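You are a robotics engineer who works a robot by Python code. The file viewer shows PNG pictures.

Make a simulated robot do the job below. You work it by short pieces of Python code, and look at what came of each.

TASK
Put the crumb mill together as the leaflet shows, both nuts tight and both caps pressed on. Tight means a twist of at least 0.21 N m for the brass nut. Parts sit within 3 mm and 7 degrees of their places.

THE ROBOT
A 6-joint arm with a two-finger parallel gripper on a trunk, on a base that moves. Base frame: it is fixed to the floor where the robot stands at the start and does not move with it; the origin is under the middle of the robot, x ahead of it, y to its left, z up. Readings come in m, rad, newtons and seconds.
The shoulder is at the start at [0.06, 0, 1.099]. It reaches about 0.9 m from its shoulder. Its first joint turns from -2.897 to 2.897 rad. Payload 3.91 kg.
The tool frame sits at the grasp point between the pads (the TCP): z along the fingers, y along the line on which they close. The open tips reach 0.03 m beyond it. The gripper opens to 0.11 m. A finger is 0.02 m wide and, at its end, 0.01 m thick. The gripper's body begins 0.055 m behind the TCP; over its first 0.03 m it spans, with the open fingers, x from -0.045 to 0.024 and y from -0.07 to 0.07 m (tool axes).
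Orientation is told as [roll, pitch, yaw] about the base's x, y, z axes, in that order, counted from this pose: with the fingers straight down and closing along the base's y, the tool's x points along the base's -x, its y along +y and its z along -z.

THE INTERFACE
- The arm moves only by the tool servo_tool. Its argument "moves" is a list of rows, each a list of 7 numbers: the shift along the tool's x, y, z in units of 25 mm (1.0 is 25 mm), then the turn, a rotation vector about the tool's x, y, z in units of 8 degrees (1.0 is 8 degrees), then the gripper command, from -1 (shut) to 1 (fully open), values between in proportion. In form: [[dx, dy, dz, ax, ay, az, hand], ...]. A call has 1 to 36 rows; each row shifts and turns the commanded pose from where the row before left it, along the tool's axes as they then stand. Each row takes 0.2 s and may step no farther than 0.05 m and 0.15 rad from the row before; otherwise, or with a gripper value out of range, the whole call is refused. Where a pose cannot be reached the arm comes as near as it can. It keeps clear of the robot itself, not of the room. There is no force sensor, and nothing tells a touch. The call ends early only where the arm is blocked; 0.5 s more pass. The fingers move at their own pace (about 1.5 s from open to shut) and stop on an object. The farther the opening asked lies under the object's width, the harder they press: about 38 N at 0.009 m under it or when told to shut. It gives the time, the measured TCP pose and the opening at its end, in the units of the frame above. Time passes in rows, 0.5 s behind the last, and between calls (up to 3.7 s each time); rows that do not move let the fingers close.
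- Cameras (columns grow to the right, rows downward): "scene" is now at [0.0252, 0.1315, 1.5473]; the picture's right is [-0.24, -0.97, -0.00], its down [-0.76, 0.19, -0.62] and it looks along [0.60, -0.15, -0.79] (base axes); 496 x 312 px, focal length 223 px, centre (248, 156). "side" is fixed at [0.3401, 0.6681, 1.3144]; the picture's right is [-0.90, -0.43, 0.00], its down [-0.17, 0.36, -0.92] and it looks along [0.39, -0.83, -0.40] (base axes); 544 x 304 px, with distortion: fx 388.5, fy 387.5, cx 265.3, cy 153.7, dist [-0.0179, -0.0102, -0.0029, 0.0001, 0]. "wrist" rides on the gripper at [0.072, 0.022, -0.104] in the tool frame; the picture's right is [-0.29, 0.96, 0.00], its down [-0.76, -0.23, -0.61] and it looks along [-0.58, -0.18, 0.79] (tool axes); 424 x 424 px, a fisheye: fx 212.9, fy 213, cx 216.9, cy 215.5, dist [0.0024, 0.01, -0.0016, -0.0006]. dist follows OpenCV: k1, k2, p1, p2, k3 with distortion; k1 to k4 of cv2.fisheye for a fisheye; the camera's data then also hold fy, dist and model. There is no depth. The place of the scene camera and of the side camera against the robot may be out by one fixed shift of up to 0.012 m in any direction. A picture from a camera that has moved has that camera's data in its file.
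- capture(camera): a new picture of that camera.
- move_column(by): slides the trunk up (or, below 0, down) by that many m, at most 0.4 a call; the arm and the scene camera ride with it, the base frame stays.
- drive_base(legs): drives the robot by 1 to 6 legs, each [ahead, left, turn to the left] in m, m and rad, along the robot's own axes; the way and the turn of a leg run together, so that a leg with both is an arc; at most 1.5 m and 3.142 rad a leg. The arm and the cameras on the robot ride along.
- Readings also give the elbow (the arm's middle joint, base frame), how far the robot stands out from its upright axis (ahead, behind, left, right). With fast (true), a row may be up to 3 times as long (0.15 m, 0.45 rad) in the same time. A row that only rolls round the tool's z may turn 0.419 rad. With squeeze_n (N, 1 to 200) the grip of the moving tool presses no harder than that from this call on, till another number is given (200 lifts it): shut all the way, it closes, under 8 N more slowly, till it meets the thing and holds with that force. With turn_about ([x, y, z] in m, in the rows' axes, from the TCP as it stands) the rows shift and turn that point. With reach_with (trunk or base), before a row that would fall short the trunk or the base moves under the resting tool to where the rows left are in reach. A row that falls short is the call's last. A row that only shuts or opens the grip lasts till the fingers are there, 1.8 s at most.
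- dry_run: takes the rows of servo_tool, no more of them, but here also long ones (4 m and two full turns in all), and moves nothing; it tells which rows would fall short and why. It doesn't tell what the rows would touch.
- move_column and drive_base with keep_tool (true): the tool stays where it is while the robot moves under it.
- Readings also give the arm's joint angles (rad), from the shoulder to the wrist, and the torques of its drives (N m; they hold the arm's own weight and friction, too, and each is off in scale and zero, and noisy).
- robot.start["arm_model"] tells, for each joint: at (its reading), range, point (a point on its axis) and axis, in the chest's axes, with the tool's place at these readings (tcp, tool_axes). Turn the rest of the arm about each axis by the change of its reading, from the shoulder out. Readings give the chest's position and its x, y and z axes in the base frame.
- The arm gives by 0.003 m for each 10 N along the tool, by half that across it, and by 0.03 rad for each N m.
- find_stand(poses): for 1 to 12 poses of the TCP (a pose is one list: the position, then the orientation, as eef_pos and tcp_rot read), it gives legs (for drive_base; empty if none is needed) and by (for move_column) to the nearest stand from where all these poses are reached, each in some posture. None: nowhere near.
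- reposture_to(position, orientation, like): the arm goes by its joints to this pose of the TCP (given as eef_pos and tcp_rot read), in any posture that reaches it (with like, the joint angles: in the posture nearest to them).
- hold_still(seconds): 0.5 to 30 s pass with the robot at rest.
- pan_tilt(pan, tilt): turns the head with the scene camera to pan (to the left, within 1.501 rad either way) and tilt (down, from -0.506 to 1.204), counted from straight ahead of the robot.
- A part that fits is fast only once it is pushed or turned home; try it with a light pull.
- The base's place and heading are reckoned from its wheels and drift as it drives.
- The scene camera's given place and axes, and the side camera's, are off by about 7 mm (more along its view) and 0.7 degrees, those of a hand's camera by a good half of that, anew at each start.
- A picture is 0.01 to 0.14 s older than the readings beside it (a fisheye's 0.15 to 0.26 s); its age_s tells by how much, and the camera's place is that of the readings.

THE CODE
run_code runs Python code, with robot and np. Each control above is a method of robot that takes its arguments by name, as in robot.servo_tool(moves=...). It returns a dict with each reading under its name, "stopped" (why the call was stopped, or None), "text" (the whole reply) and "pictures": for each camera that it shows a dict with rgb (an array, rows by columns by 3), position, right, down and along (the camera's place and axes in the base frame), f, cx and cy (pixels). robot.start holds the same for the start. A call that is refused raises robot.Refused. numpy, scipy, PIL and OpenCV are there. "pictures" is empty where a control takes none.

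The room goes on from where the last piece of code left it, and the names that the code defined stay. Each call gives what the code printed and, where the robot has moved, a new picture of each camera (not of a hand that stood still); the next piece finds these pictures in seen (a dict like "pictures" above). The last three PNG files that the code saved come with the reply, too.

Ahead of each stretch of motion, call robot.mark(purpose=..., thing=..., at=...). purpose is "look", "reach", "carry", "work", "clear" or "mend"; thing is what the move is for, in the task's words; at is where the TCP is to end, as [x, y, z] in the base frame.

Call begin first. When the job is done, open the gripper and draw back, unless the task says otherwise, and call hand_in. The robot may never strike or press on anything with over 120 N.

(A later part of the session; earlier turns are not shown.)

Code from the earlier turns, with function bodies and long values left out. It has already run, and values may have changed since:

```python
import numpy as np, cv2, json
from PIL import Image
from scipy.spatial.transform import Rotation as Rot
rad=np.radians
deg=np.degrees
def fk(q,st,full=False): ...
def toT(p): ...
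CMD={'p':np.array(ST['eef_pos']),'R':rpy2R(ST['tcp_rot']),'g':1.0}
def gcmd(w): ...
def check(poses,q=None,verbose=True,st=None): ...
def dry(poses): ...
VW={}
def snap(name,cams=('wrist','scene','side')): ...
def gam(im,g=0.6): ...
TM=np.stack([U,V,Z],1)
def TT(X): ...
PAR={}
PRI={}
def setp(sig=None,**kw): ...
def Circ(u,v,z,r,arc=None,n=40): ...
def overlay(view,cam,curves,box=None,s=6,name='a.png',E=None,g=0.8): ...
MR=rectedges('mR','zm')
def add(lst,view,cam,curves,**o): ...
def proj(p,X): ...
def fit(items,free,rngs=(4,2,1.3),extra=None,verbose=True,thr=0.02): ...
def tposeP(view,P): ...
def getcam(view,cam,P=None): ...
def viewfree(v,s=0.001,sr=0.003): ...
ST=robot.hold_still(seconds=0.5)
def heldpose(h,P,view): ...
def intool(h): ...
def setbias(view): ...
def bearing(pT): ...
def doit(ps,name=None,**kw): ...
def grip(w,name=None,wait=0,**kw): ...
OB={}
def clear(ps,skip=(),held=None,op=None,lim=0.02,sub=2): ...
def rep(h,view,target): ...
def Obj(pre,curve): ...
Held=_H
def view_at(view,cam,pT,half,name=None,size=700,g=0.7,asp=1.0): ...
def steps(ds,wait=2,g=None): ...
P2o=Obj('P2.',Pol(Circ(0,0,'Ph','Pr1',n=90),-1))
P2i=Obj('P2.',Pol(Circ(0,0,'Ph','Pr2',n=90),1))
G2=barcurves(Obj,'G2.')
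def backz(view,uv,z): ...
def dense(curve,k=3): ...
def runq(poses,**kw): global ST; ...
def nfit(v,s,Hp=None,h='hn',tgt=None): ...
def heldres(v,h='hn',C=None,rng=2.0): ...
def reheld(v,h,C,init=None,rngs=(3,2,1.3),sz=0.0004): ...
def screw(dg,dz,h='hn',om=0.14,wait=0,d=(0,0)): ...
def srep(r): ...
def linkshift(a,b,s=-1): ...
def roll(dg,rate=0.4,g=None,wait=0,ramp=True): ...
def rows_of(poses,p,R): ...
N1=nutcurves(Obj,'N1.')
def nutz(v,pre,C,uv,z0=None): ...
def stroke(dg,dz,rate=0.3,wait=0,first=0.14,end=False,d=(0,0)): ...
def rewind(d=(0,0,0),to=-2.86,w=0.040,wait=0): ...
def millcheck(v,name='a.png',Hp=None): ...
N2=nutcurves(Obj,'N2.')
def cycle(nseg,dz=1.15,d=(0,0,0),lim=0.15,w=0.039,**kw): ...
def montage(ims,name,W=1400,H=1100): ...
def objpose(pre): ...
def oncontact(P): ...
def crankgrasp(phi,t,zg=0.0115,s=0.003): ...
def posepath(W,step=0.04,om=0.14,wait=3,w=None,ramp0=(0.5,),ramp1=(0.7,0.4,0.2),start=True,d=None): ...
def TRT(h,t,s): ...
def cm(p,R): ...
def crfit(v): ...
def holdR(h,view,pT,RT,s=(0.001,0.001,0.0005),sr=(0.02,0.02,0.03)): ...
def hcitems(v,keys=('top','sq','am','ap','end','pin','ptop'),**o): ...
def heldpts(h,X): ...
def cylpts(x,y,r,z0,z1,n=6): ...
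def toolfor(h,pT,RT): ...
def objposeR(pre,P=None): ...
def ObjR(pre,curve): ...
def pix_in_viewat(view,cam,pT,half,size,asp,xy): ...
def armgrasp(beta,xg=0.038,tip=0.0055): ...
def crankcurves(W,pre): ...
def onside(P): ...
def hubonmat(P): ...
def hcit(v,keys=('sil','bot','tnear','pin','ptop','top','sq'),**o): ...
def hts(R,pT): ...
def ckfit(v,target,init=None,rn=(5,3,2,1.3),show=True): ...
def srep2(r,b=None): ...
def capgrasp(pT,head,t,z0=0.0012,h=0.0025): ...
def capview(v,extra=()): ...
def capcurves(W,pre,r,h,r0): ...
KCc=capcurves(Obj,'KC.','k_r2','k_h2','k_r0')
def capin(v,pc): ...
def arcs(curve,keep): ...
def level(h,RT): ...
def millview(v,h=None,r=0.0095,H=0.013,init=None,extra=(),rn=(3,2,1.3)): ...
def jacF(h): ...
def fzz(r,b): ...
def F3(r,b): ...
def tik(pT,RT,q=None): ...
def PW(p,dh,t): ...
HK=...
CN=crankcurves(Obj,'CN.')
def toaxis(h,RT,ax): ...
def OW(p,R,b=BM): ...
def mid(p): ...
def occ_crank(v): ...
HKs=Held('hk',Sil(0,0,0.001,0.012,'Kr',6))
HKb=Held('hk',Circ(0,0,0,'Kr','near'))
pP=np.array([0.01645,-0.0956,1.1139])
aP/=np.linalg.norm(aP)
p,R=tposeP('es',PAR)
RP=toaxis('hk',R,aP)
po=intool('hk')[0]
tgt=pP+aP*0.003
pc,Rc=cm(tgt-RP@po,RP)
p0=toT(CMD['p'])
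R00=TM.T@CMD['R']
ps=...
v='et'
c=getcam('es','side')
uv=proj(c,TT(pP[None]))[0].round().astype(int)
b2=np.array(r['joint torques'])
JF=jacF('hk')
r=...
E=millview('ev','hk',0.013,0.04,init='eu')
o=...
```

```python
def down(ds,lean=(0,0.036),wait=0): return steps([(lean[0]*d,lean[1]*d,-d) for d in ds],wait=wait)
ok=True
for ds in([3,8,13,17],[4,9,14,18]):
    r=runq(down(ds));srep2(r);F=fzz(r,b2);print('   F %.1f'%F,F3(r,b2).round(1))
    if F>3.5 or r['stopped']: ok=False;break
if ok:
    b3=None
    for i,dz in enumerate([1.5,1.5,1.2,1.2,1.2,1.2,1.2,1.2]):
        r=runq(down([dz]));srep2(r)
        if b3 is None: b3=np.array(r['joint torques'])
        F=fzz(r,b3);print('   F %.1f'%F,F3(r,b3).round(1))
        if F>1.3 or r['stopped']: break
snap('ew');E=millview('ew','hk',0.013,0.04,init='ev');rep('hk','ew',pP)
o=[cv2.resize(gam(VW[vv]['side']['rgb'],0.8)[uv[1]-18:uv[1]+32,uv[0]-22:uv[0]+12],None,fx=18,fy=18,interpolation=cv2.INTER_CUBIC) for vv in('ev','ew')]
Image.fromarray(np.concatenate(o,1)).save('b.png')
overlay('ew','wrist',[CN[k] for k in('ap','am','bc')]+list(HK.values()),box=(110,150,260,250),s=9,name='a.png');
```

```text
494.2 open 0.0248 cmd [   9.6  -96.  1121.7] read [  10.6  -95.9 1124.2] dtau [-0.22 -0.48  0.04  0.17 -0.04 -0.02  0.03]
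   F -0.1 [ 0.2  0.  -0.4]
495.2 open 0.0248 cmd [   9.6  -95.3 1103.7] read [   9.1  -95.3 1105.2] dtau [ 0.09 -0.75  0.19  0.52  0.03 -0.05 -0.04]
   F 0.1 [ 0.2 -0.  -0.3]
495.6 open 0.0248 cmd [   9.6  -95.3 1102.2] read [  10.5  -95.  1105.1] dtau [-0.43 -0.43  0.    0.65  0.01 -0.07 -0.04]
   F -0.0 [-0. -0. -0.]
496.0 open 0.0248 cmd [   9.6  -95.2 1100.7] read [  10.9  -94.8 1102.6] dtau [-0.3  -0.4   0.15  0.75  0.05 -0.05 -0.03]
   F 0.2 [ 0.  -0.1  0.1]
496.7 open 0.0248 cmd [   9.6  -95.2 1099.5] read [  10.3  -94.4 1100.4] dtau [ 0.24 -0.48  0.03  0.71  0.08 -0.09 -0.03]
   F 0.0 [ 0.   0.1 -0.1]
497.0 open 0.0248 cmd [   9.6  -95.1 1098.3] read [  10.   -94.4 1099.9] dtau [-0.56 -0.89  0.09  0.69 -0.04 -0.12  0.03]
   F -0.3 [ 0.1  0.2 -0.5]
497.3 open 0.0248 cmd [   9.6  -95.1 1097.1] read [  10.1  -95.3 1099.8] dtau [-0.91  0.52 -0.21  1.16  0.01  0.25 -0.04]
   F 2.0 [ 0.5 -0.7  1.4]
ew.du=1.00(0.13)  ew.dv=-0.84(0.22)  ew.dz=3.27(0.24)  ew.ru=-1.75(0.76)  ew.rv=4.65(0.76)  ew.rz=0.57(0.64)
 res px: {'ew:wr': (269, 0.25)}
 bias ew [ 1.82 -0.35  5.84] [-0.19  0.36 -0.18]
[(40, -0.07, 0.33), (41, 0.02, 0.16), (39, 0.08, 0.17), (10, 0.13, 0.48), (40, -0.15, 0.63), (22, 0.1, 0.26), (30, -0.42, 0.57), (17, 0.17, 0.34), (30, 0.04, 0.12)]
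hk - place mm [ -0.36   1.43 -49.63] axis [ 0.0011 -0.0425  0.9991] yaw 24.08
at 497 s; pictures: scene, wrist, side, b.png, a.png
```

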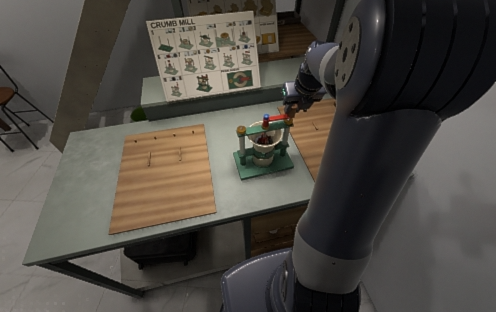

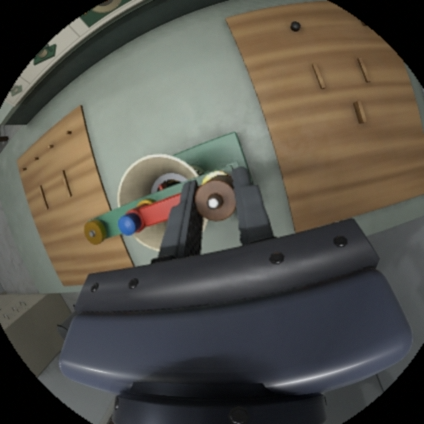

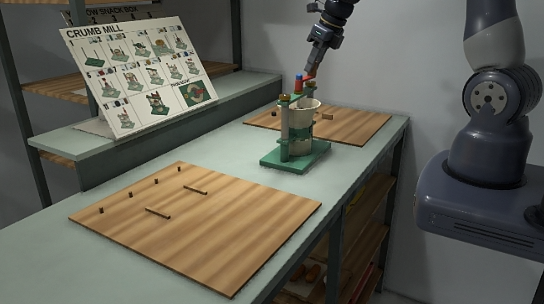

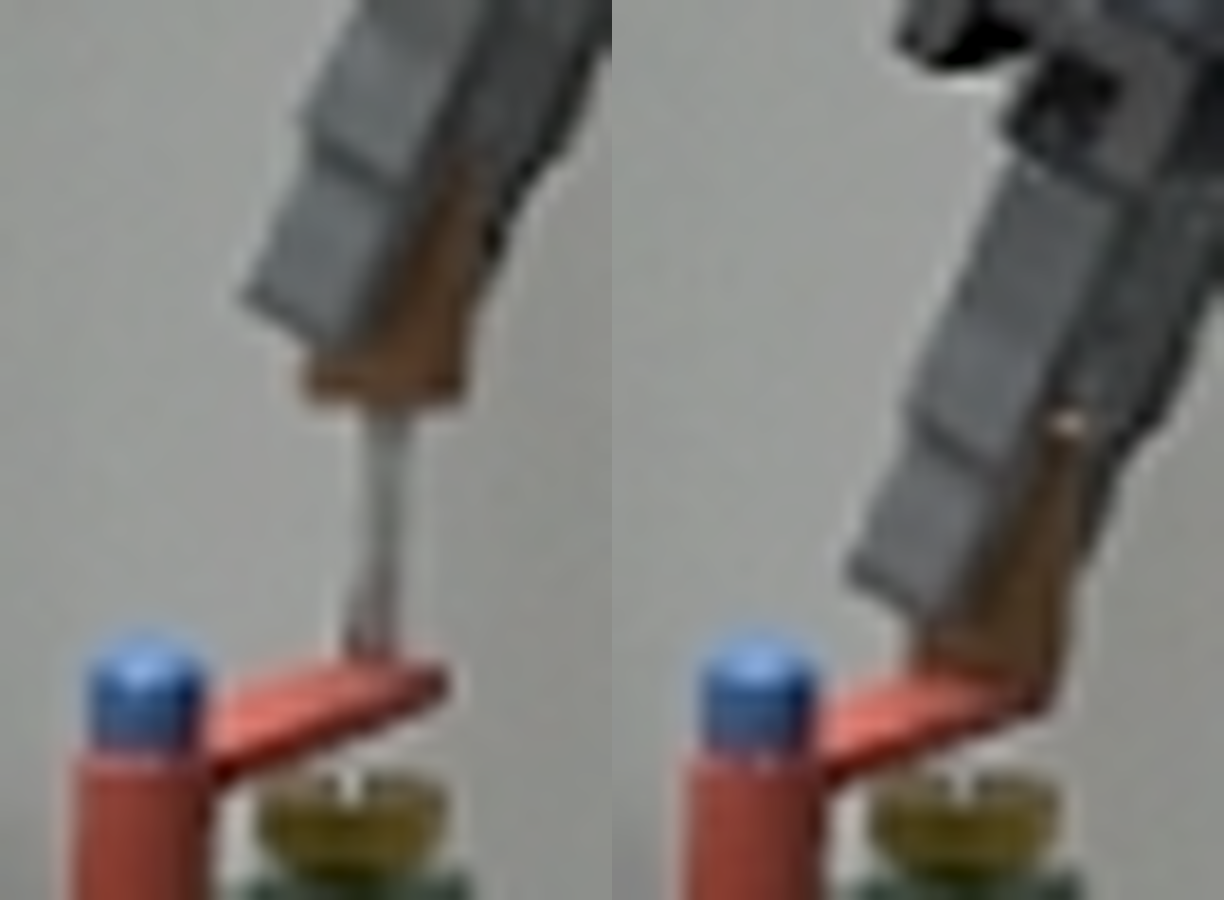

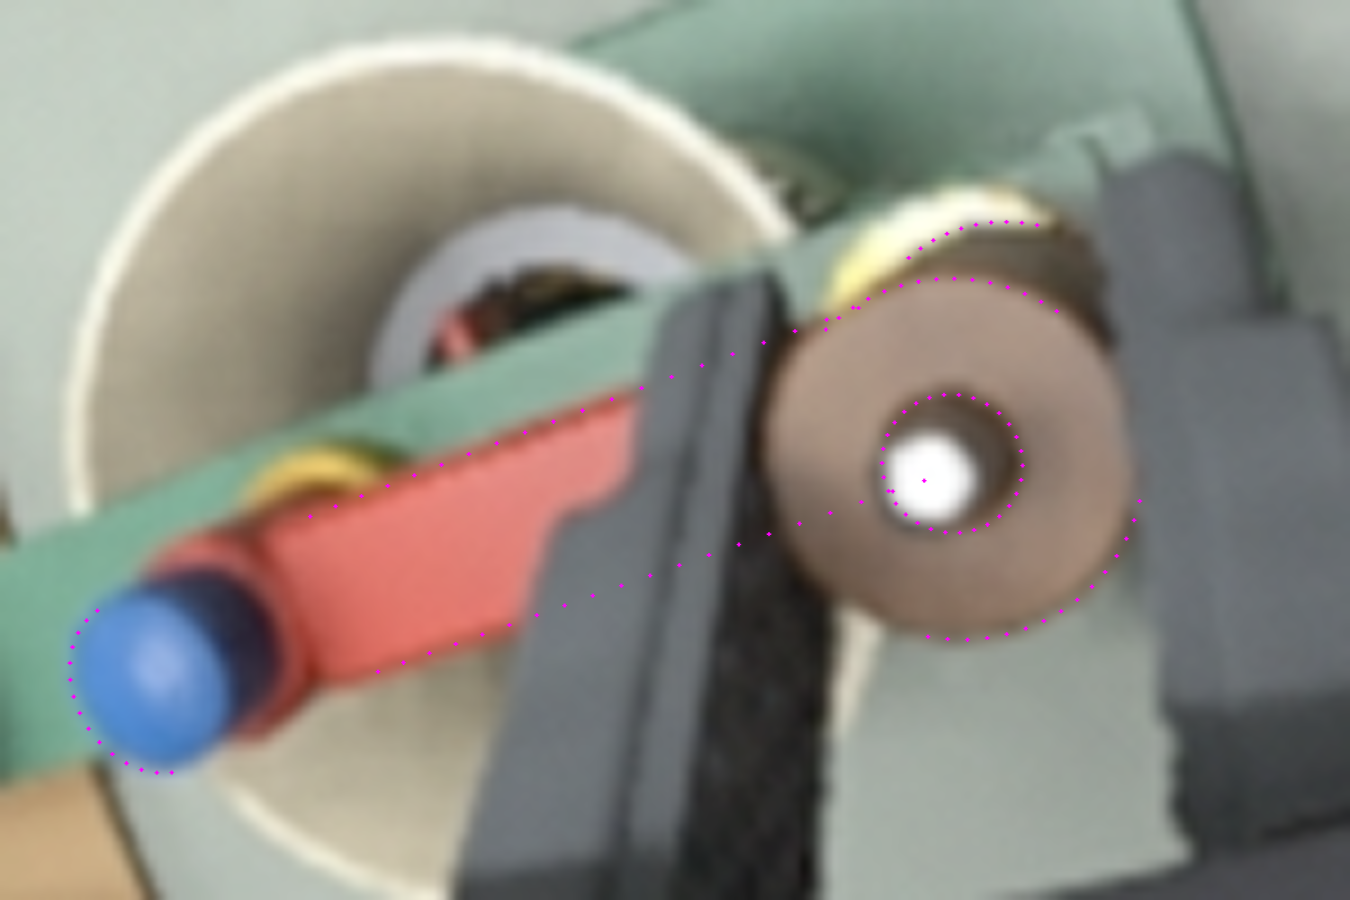

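```python
OB['knob2']=('c',0.0163,-0.0945,0.0135,1.062,1.104);OB['cpin']=('c',0.0165,-0.0955,0.0045,1.06,1.115)
pC=np.array([PAR['KC.u'],PAR['KC.v'],PAR['zm']]);tC=38.5;hC=bearing(pC)+11
pg,Rg=capgrasp(pC,hC,tC,z0=0.001,h=0.002);print(pg,hC)
for vv in('ed','ee','ef','eg','eh'):
    p,R=tposeP(vv,PAR);c=VW[vv]['cmd'];print(vv,p,((p-toT(c['p']))*1000).round(2),deg(Rot.from_matrix(R@(TM.T@c['R']).T).as_rotvec()).round(2),VW[vv]['st']['joint angles'],VW[vv]['st']['opening'])
BC=np.array([0.001,-0.0015,0.003]);BRc=Rot.from_rotvec(rad(np.array([0.0,0.25,-0.1]))).as_matrix()
save=dict(CMD);CMD.update(g=gcmd(0.040));p0=toT(CMD['p']);R00=TM.T@CMD['R']
W=[(p0+[0,-0.0008,0.02],R00),(p0+[0.006,-0.002,0.05],R00),PW([0.04,-0.112,1.168],13.5,25),PW([0.11,-0.175,1.13],12.5,30),PW([0.18,-0.24,1.03],11.5,35),(pg-BC+[-0.012,0.003,0.065],BRc.T@Rg),(pg-BC+[-0.001,0.0003,0.028],BRc.T@Rg),(pg-BC+[0,0,0.009],BRc.T@Rg)]
psC=posepath(W,step=[0.015,0.025,0.03,0.04,0.045,0.045,0.035,0.02,0.012],w=[0.04,0.04,0.04,0.04,0.031,0.031,0.031,0.031,0.031],wait=3)
qs=check(psC);print(qs[:,3:].round(2).T);clear(psC,lim=0.03)
CMD.update(save);dry(psC)
```

```text
[ 0.2374 -0.281   0.8791] -13.933327365261572
ed [-0.0083 -0.0409  1.0625] [0.69 0.34 3.62] [0.15 0.03 0.33] [0.195, 0.698, 0.0, 2.246, -0.026, -1.37, 1.581] 0.0178
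ee [ 0.1391 -0.4572  0.9069] [ 0.1  -0.03  2.99] [-0.2   0.03 -0.1 ] [0.73, 1.326, 0.0, 0.607, 0.239, 0.567, 2.77] 0.031
ef [ 0.16   -0.4729  0.8796] [ 0.06 -0.58  3.51] [-0.19  0.15 -0.12] [0.728, 1.482, 0.0, 0.368, 0.218, 0.642, 2.801] 0.0294
eg [ 0.1609 -0.4714  0.8776] [1.01 0.9  1.5 ] [-0.14  0.11  0.08] [0.728, 1.484, 0.0, 0.365, 0.216, 0.644, 2.801] 0.0166
eh [ 0.1511 -0.4629  0.9079] [2.16 0.41 3.83] [-0.11  0.04  0.09] [0.73, 1.368, 0.0, 0.52, 0.23, 0.606, 2.786] 0.0166
rows 20 worst ik err 0.0000 q end [0.47 1.32 0.   0.7  0.32 0.48 2.67] min [0.35 0.35 0.   0.7  0.14 0.48 2.67] max [0.48 1.32 0.   1.57 0.32 0.96 2.8 ] max dq 0.1
[[1.57 1.53 1.46 1.37 1.29 1.22 1.16 1.1  1.04 0.97 0.9  0.82 0.75 0.71 0.7  0.7  0.7  0.7  0.7  0.7 ]
 [0.23 0.22 0.2  0.14 0.15 0.17 0.18 0.2  0.22 0.24 0.28 0.3  0.31 0.31 0.32 0.32 0.32 0.32 0.32 0.32]
 [0.83 0.89 0.96 0.96 0.91 0.86 0.8  0.74 0.67 0.62 0.57 0.53 0.52 0.5  0.49 0.48 0.48 0.48 0.48 0.48]
 [2.7  2.72 2.75 2.8  2.8  2.8  2.79 2.78 2.77 2.75 2.72 2.69 2.69 2.68 2.68 2.67 2.67 2.67 2.67 2.67]]
 clear mm: {'fing-kcap': (5.1, 16), 'fing-knob2': (5.5, 0), 'fing-carm': (9.8, 0), 'fing-table': (14.2, 16), 'fing-cpin': (14.3, 0)}
every row is in reach
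at 497 s; pictures: scene, wrist, side
```

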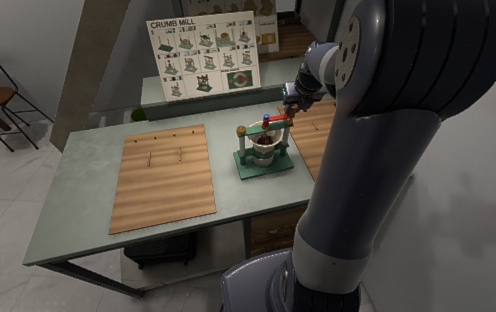

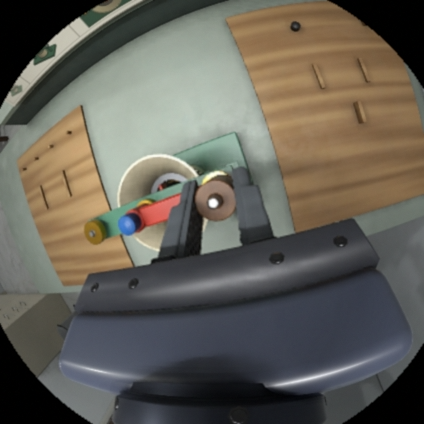

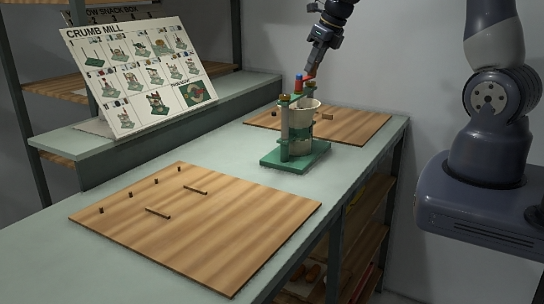

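```python
def links(q,st=None):
    p,R,P=fk(q,st or ST,True);P=[toT(x) for x in P];return P[1],P[3],P[4],P[5],P[6],toT(p)
def segd(X,a,b):
    t=np.clip((X-a)@(b-a)/((b-a)@(b-a)),0,1);return np.linalg.norm(X-(a+t[:,None]*(b-a)),axis=1)
MILL=np.array([[0.0165,-0.0955,z] for z in np.linspace(1.06,1.128,8)]+[[0.0166,-0.087,z] for z in np.linspace(0.86,1.05,12)])
for i,q in enumerate(qs):
    s,e,f0,w,w2,t=links(q)
    print(i,'upper %.3f fore %.3f wrist %.3f'%(segd(MILL,s,e).min(),segd(MILL,f0,w).min(),segd(MILL,w,w+(t-w)*0.55).min()),'elbow',e.round(3),f0.round(3),'wrist',w.round(3))
def armover(v,cam='side',rad_=(0.05,0.045)):
    st=VW[v]['st'];s,e,f0,w,w2,t=links(np.array(st['joint angles']),st);c=getcam(v,cam);cs=[]
    for a,b,r in((f0,w,rad_[0]),(w,w+(t-w)*0.55,rad_[1])):
        n=np.cross(b-a,c['T']-a);n/=np.linalg.norm(n)
        for sg in(-1,0,1): cs.append((lambda a,b:(lambda P,c:(np.linspace(a,b,20),None)))(a+sg*r*n,b+sg*r*n))
    return cs
o1=overlay('ef','side',armover('ef'),box=(240,0,500,180),s=5,name='a.png')
o1=overlay('eq','side',armover('eq'),box=(240,0,500,180),s=5,name='b.png')
```

```text
0 upper 0.459 fore 0.187 wrist 0.076 elbow [-0.351  0.004  1.448] [-0.269 -0.027  1.38 ] wrist [-0.071 -0.102  1.294]
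1 upper 0.463 fore 0.207 wrist 0.094 elbow [-0.359  0.007  1.45 ] [-0.273 -0.026  1.388] wrist [-0.07  -0.102  1.316]
2 upper 0.464 fore 0.228 wrist 0.115 elbow [-0.361  0.008  1.451] [-0.27  -0.026  1.396] wrist [-0.062 -0.103  1.342]
3 upper 0.457 fore 0.233 wrist 0.125 elbow [-0.347  0.004  1.447] [-0.254 -0.031  1.397] wrist [-0.043 -0.108  1.353]
4 upper 0.440 fore 0.217 wrist 0.119 elbow [-0.322 -0.01   1.436] [-0.229 -0.046  1.385] wrist [-0.021 -0.129  1.339]
5 upper 0.419 fore 0.198 wrist 0.117 elbow [-0.295 -0.025  1.422] [-0.205 -0.064  1.368] wrist [-0.    -0.151  1.318]
6 upper 0.394 fore 0.180 wrist 0.124 elbow [-0.269 -0.041  1.404] [-0.181 -0.08   1.348] wrist [ 0.021 -0.171  1.291]
7 upper 0.365 fore 0.160 wrist 0.135 elbow [-0.245 -0.056  1.383] [-0.159 -0.096  1.323] wrist [ 0.039 -0.189  1.258]
8 upper 0.333 fore 0.141 wrist 0.142 elbow [-0.222 -0.07   1.359] [-0.14  -0.11   1.296] wrist [ 0.055 -0.205  1.222]
9 upper 0.299 fore 0.125 wrist 0.147 elbow [-0.201 -0.084  1.332] [-0.121 -0.124  1.266] wrist [ 0.07  -0.22   1.185]
10 upper 0.267 fore 0.114 wrist 0.155 elbow [-0.184 -0.096  1.304] [-0.105 -0.137  1.236] wrist [ 0.083 -0.233  1.15 ]
11 upper 0.237 fore 0.104 wrist 0.167 elbow [-0.169 -0.106  1.275] [-0.092 -0.146  1.205] wrist [ 0.094 -0.243  1.116]
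12 upper 0.212 fore 0.097 wrist 0.176 elbow [-0.157 -0.111  1.249] [-0.081 -0.151  1.178] wrist [ 0.105 -0.248  1.086]
13 upper 0.196 fore 0.093 wrist 0.180 elbow [-0.15  -0.114  1.23 ] [-0.074 -0.153  1.158] wrist [ 0.111 -0.249  1.064]
14 upper 0.190 fore 0.093 wrist 0.181 elbow [-0.148 -0.115  1.222] [-0.072 -0.154  1.15 ] wrist [ 0.111 -0.249  1.053]
15 upper 0.188 fore 0.093 wrist 0.181 elbow [-0.146 -0.116  1.219] [-0.072 -0.155  1.146] wrist [ 0.112 -0.249  1.047]
16 upper 0.187 fore 0.093 wrist 0.181 elbow [-0.146 -0.116  1.217] [-0.071 -0.155  1.144] wrist [ 0.112 -0.249  1.045]
17 upper 0.187 fore 0.093 wrist 0.181 elbow [-0.146 -0.116  1.217] [-0.071 -0.155  1.144] wrist [ 0.112 -0.249  1.045]
18 upper 0.187 fore 0.093 wrist 0.181 elbow [-0.146 -0.116  1.217] [-0.071 -0.155  1.144] wrist [ 0.112 -0.249  1.045]
19 upper 0.187 fore 0.093 wrist 0.181 elbow [-0.146 -0.116  1.217] [-0.071 -0.155  1.144] wrist [ 0.112 -0.249  1.045]
at 497 s; pictures: a.png, b.png
```

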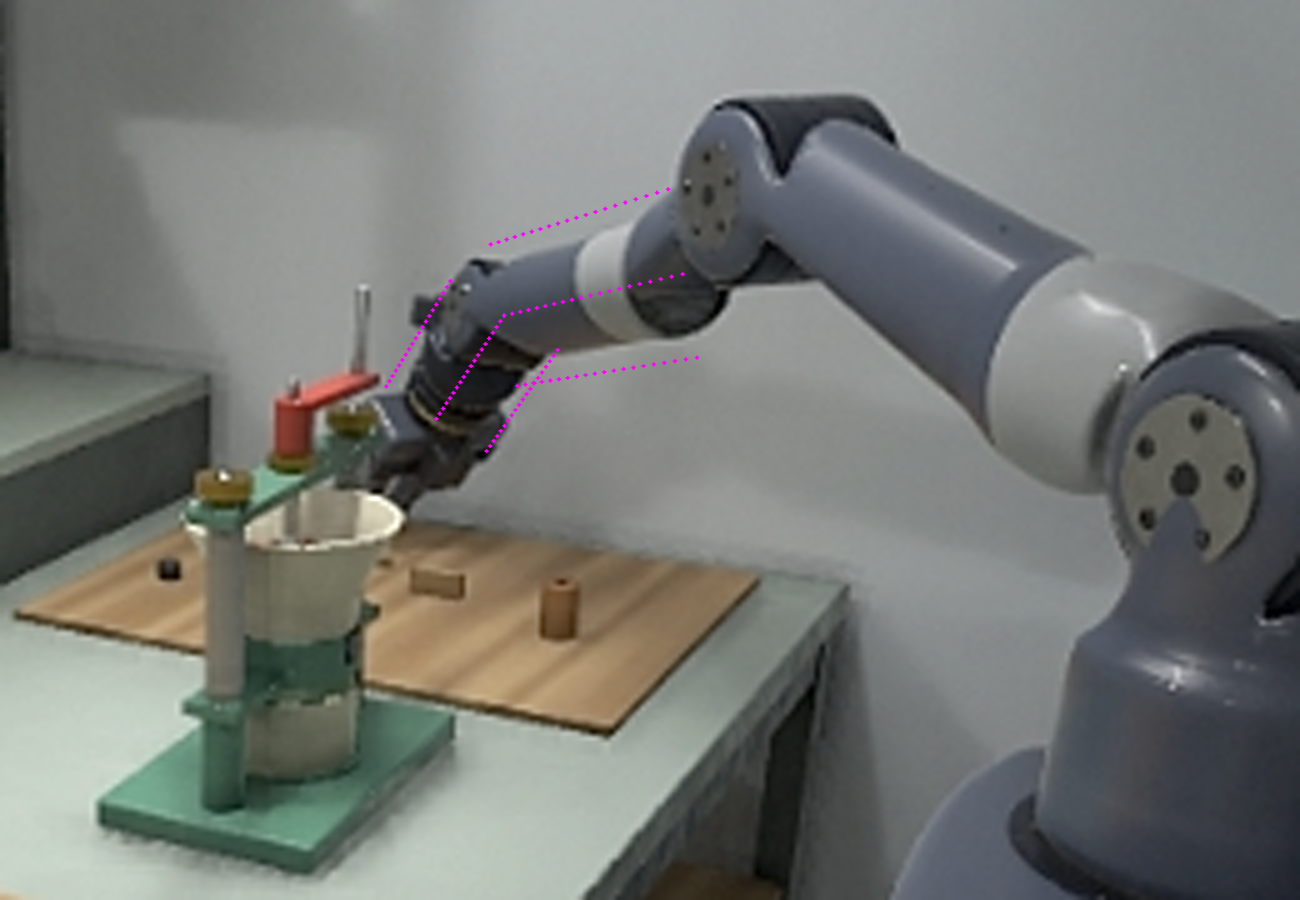

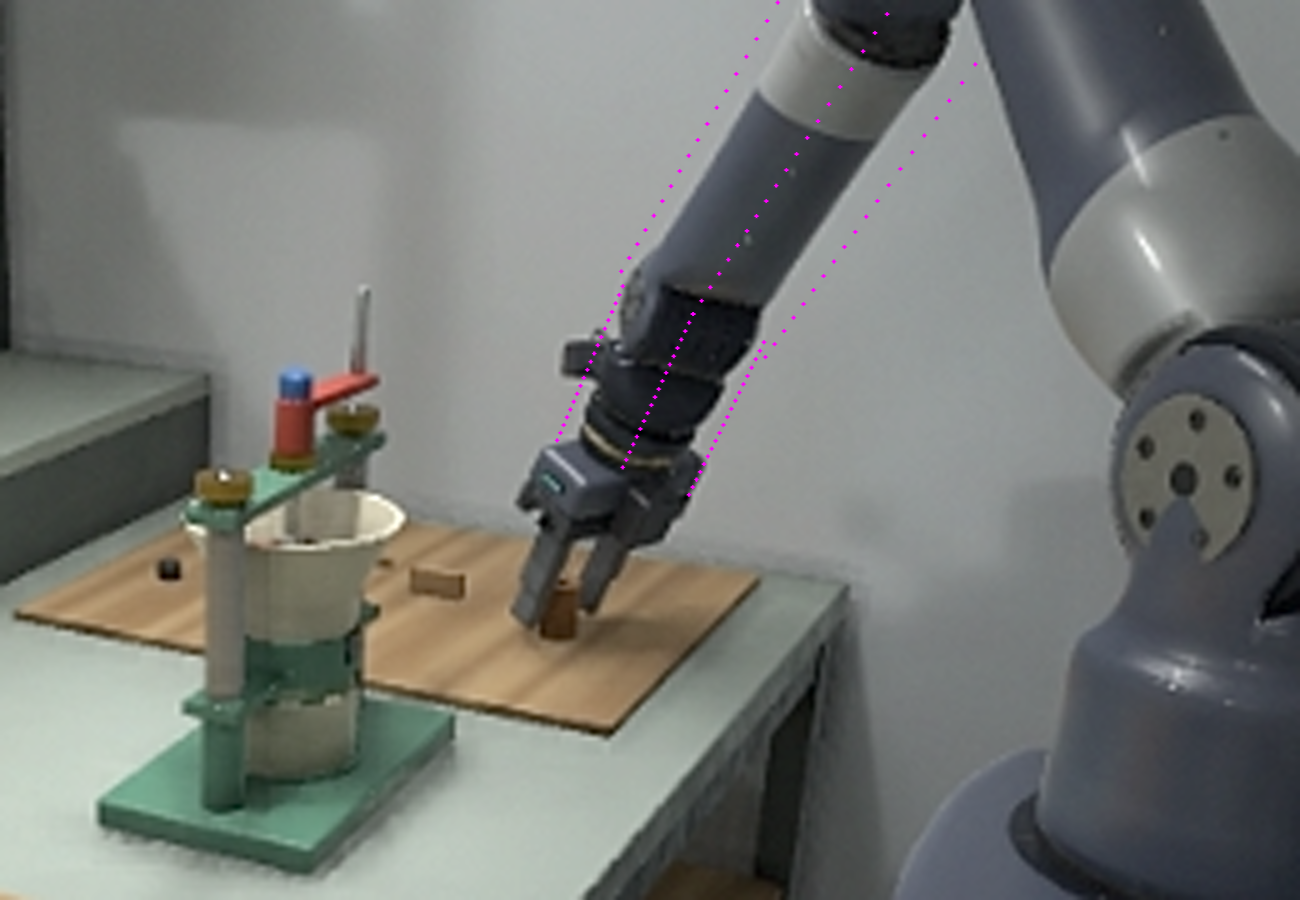

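```python
robot.mark(purpose='clear',thing='wooden knob',at=[float(x) for x in CMD['p']])
grip(0.040,'ex',wait=1)
robot.mark(purpose='reach',thing='black cap',at=[float(x) for x in psC[-1][0]])
doit(psC,'ey')
v='ey';E=capview(v)
kq=['KC.u','KC.v']
for k in kq: PRI[k]=(PAR[k],0.003)
it=[];add(it,v,'wrist',[KCc['top'],KCc['bot']],thr=0.01);E2=fit(it,kq,rngs=(4,3,2,1.3))
pC=np.array([PAR['KC.u'],PAR['KC.v'],PAR['zm']]);capin(v,pC)
overlay(v,'wrist',list(KCc.values()),box=(170,130,270,230),s=10,name='a.png',E=E2,g=0.6);
overlay(v,'wrist',list(MR.values()),box=(0,0,424,424),s=2.5,name='c.png',E=E,g=0.7);
view_at(v,'side',[0.015,-0.05,1.08],0.06,'b.png');
```

```text
t 498.0 open 0.0397 stopped None q [0.353, 0.393, 0.0, 1.583, 0.225, 0.808, 2.71] tau [2.06, -12.47, 0.15, -7.53, -0.2, -0.55, 0.23]
 err(T) mm [0.1 0.3 1. ] rot deg [-0.08  0.03 -0.1 ] T [ 0.0098 -0.0948  1.0981]
t 502.1 open 0.0308 stopped None q [0.473, 1.323, 0.0, 0.688, 0.307, 0.489, 2.683] tau [1.92, -25.49, 0.02, -7.16, -0.18, -0.75, 0.18]
 err(T) mm [ 0.9 -0.8  0.9] rot deg [-0.06  0.28  0.07] T [ 0.2372 -0.2803  0.886 ]
ey.du=-3.27(0.26)  ey.dv=-0.97(0.57)  ey.dz=0.07(0.31)  ey.ru=0.51(2.56)  ey.rv=0.41(2.89)  ey.rz=-2.56(1.59)
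 res px: {'ey:wr': (38, 0.13)}
 bias ey [-2.03 -1.11  0.93] [-0.13  0.32 -0.12]
KC.u=250.64(0.10)  KC.v=-284.36(0.11)
 res px: {'ey:wr': (22, 0.72)}
corner z 7.93, axis ahead 5.87, lateral -0.41
at 502 s; pictures: scene, wrist, side, a.png, c.png, b.png
```

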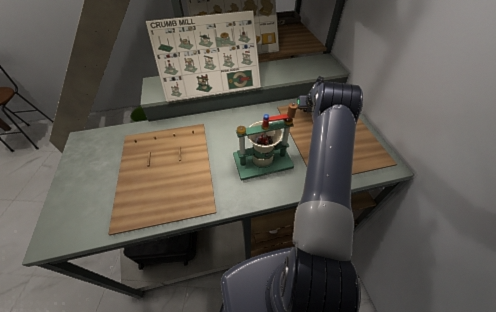

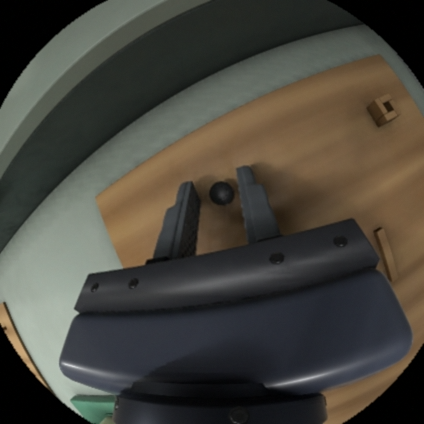

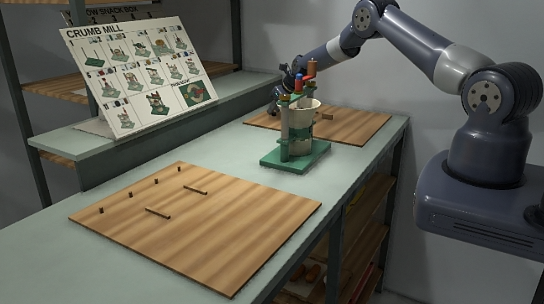

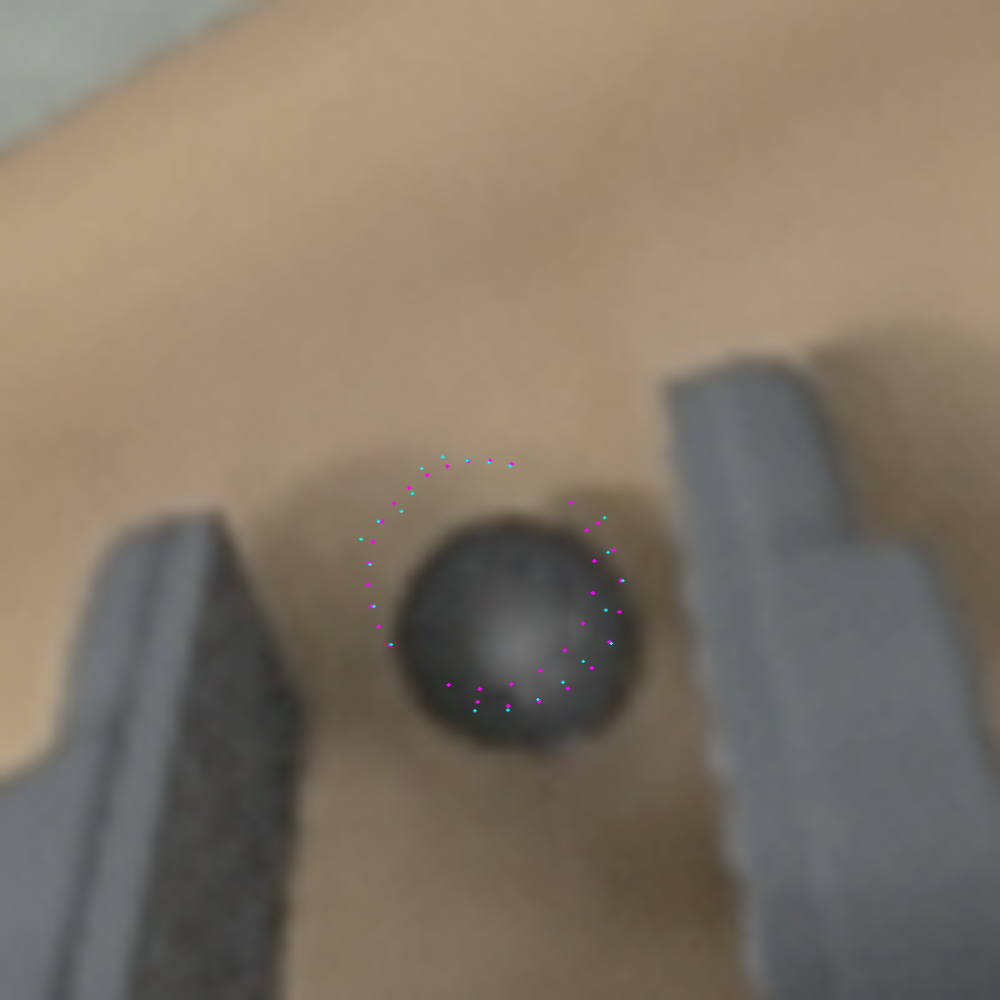

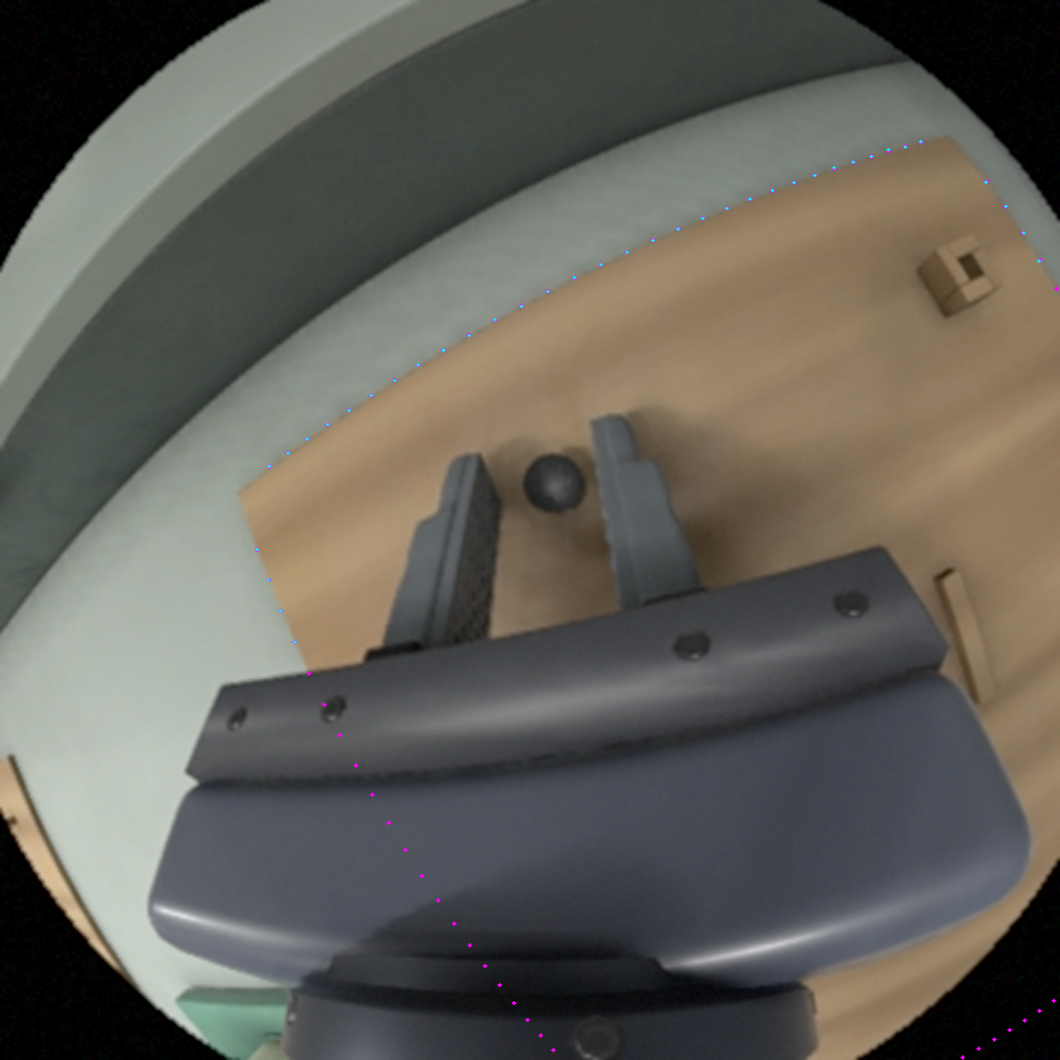

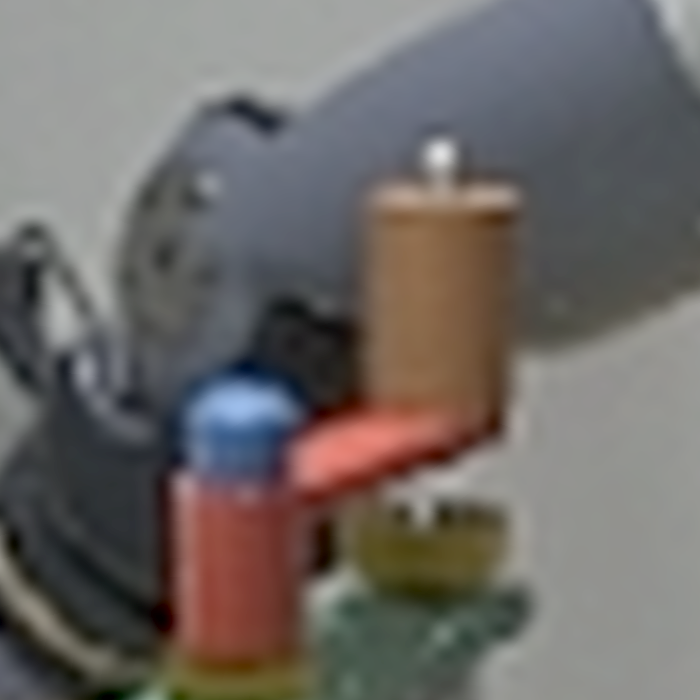

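```python
c0=backz('ey',[[221.4,192.9]],PAR['zm']+0.011)[0];PAR['KC.u'],PAR['KC.v']=c0[:2]
for k in kq: PRI[k]=(PAR[k],0.003)
setp(0.001,k_rs=0.0088)
KCs=Obj('KC.',Circ(0,0,0.011,'k_rs',n=40))
it=[];add(it,v,'wrist',[KCs],thr=0.01);E2=fit(it,kq+['k_rs'],rngs=(2,1.5,1.2))
pC=np.array([PAR['KC.u'],PAR['KC.v'],PAR['zm']]);capin(v,pC)
print([k for k in PAR if k.startswith('b_') or k.startswith('BC') or k.startswith('B.')])
o=[overlay(vv,'wrist',[KCs] if vv=='ey' else [],box=(175,150,265,225),s=7.5,name=None,E=E2,g=0.6) if vv=='ey' else cv2.resize(gam(VW[vv]['wrist']['rgb'],0.6)[150:225,175:265],None,fx=7.5,fy=7.5,interpolation=cv2.INTER_CUBIC) for vv in('ey','ef','eg','eh')]
montage(o,'a.png')
```

```text
KC.u=245.89(0.13)  KC.v=-284.29(0.11)  k_rs=9.21(0.09)
 res px: {'ey:wr': (39, 0.16)}
corner z 7.93, axis ahead 1.25, lateral 0.67
['b_r', 'b_h', 'BC.u', 'BC.v', 'BC.z', 'BC.a', 'BC.rx', 'BC.ry', 'b_r0']
at 502 s; pictures: a.png
```

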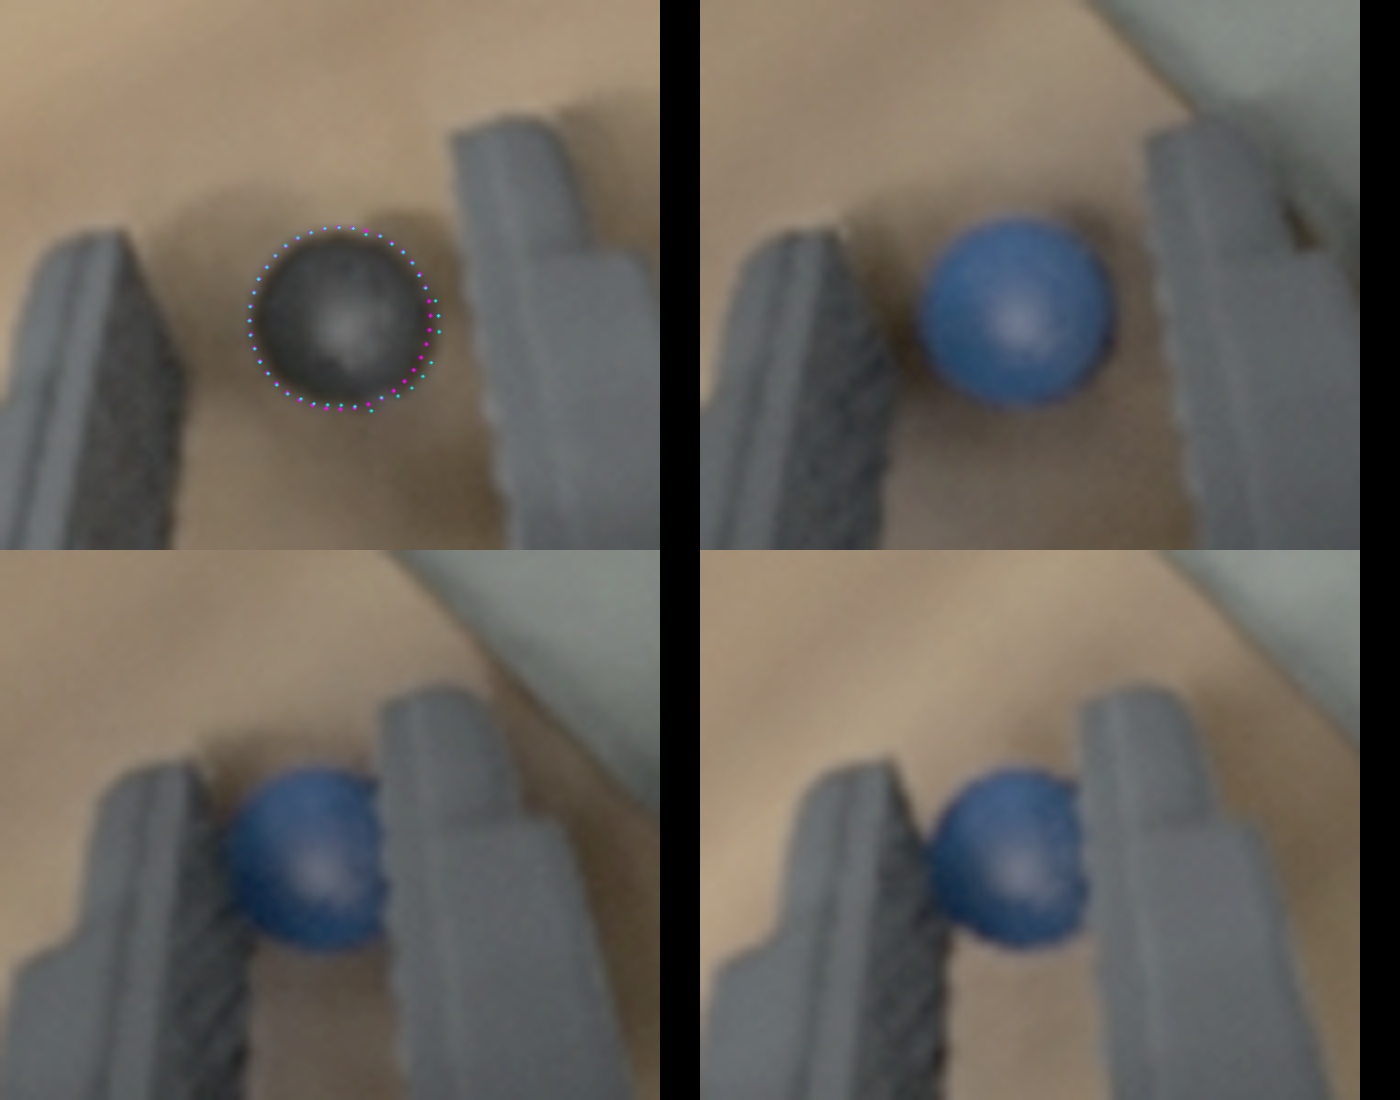

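```python
p,R=tposeP('ey',PAR);dC=np.array([np.cos(rad(hC)),np.sin(rad(hC)),0]);dd=-0.5*dC+0.4*R[:,1]
ps=steps([dd*0.6+[0,0,-3.2],dd+[0,0,-5.6],dd+[0,0,-6.8]],wait=3)
robot.mark(purpose='reach',thing='black cap',at=[float(x) for x in ps[-1][0]])
doit(ps,'ez');v='ez'
def capview2(v,init):
    VW[v].pop('occ_wrist',None);kv=viewfree(v,0.002,0.003)
    for k in kv: PAR[k]=PAR[init+k[len(v):]]
    PRI[v+'.du']=(PAR[v+'.du'],0.002)
    itv=[];add(itv,v,'wrist',[dense(MR[k],2) for k in('left','right','far')],thr=0.012)
    E=fit(itv,kv,rngs=(4,3,2,1.3));setbias(v);return E
E=capview2(v,'ey')
it=[];add(it,v,'wrist',[KCs],thr=0.01);E2=fit(it,kq+['k_rs'],rngs=(3,2,1.5,1.2))
pC=np.array([PAR['KC.u'],PAR['KC.v'],PAR['zm']]);capin(v,pC)
montage([overlay(v,'wrist',[KCs],box=(175,150,265,225),s=7.5,name=None,E=E2,g=0.6),cv2.resize(gam(VW['ef']['wrist']['rgb'],0.6)[150:225,175:265],None,fx=7.5,fy=7.5,interpolation=cv2.INTER_CUBIC)],'a.png',H=570)
```

```text
t 503.4 open 0.0308 stopped None q [0.473, 1.332, 0.0, 0.691, 0.314, 0.478, 2.674] tau [1.73, -25.18, 0.19, -7.2, -0.22, -0.79, 0.23]
 err(T) mm [ 0.4 -0.2  1.3] rot deg [-0.06  0.28 -0.05] T [ 0.2362 -0.28    0.8796]
ez.du=-4.68(0.24)  ez.dv=-0.58(0.55)  ez.dz=0.25(0.28)  ez.ru=0.81(2.53)  ez.rv=-0.22(2.84)  ez.rz=-2.47(1.61)
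 res px: {'ez:wr': (73, 0.16)}
 bias ez [-2.66 -1.16  1.81] [-0.12  0.27 -0.15]
KC.u=245.61(0.12)  KC.v=-284.66(0.12)  k_rs=9.34(0.09)
 res px: {'ez:wr': (39, 0.32)}
corner z 2.01, axis ahead 2.15, lateral 0.51
at 503 s; pictures: scene, wrist, side, a.png
```

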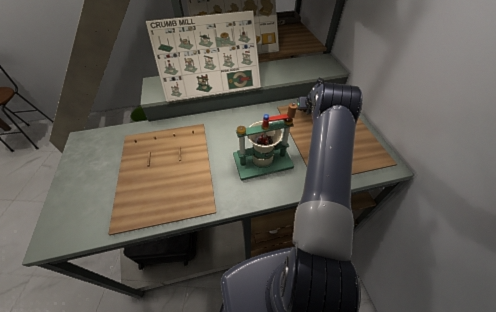

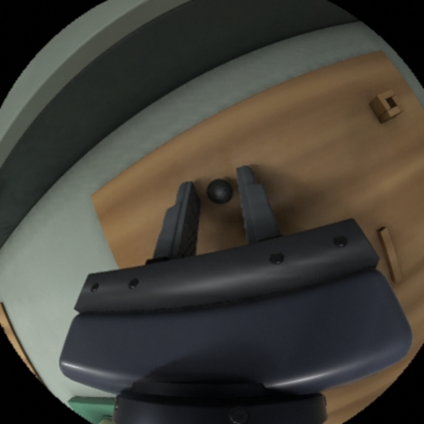

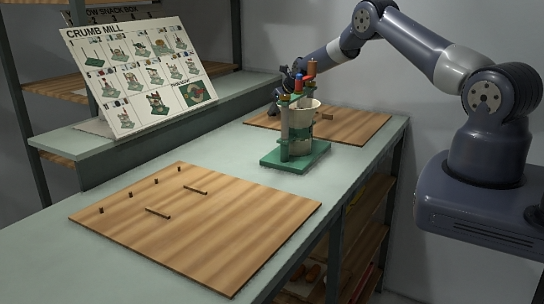

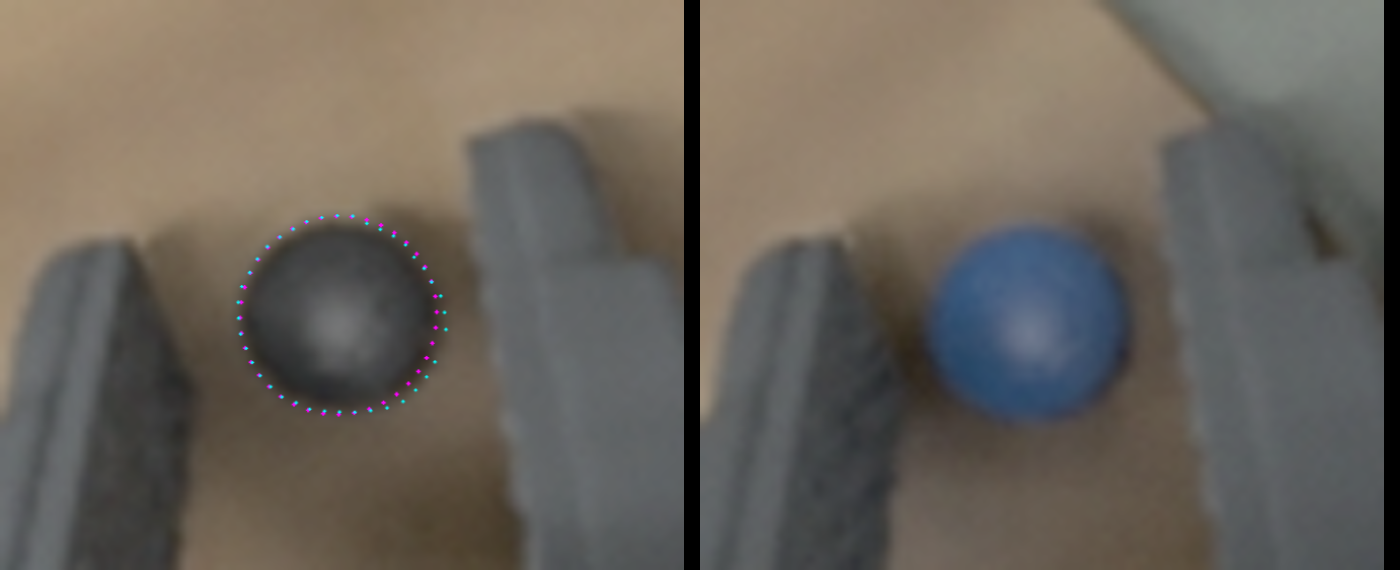

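```python
dd=0.4*dC+0.3*R[:,1]+[0,0,-0.8]
ps=steps([dd],wait=0,g=gcmd(0.024));ps+=[(ps[-1][0],ps[-1][1],-1.0)]*3
doit(ps,'fa');v='fa'
E=capview2(v,'ez');p,R=tposeP(v,PAR)
kb=holdR('hq',v,pC,np.eye(3),s=(0.0015,0.0015,0.0003),sr=(0.003,0.003,0.001))
def arcs(lst,n=10):
    def f(P,c):
        a=rad(np.concatenate([np.linspace(a0,a1,n) for a0,a1 in lst]));r=P['k_rs'];return np.stack([r*np.cos(a),r*np.sin(a),0.011+0*a],1),np.stack([-np.sin(a),np.cos(a),0*a],1)
    return f
HQ=Held('hq',arcs([(hC-25,hC+50),(hC+150,hC+215)]))
it=[];add(it,v,'wrist',[HQ],thr=0.008);E2=fit(it,kb,rngs=(3,2,1.2));print(intool('hq')[0]*1000,intool('hb2')[0]*1000);capin(v,heldpose('hq',PAR,v)[0])
montage([overlay(v,'wrist',[HQ],box=(175,150,265,225),s=7.5,name=None,E=E2,g=0.6),cv2.resize(gam(VW['eg']['wrist']['rgb'],0.6)[150:225,175:265],None,fx=7.5,fy=7.5,interpolation=cv2.INTER_CUBIC)],'a.png',H=570)
```

```text
t 504.8 open 0.017 stopped None q [0.473, 1.335, 0.0, 0.688, 0.312, 0.482, 2.676] tau [1.93, -24.76, 0.16, -7.03, -0.24, -0.77, 0.22]
 err(T) mm [-0.4 -0.2  0.2] rot deg [-0.11  0.41 -0.  ] T [ 0.2357 -0.2804  0.8777]
fa.du=-4.70(0.24)  fa.dv=-1.25(0.56)  fa.dz=0.07(0.28)  fa.ru=-0.05(2.53)  fa.rv=-0.08(2.83)  fa.rz=-1.35(1.62)
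 res px: {'fa:wr': (74, 0.18)}
 bias fa [-3.19 -0.98  1.65] [-0.04  0.37 -0.15]
hq.x=0.10(0.11)  hq.y=0.27(0.22)  hq.z=-0.03(0.29)  hq.rx=0.02(3.00)  hq.ry=0.03(3.00)  hq.rz=-0.00(1.00)
 res px: {'fa:wr': (14, 0.16)}
[-8.782  -0.0098 32.3209] [-9.5131 -0.2293 32.2295]
corner z 1.03, axis ahead 2.40, lateral -0.01
at 505 s; pictures: scene, wrist, side, a.png
```

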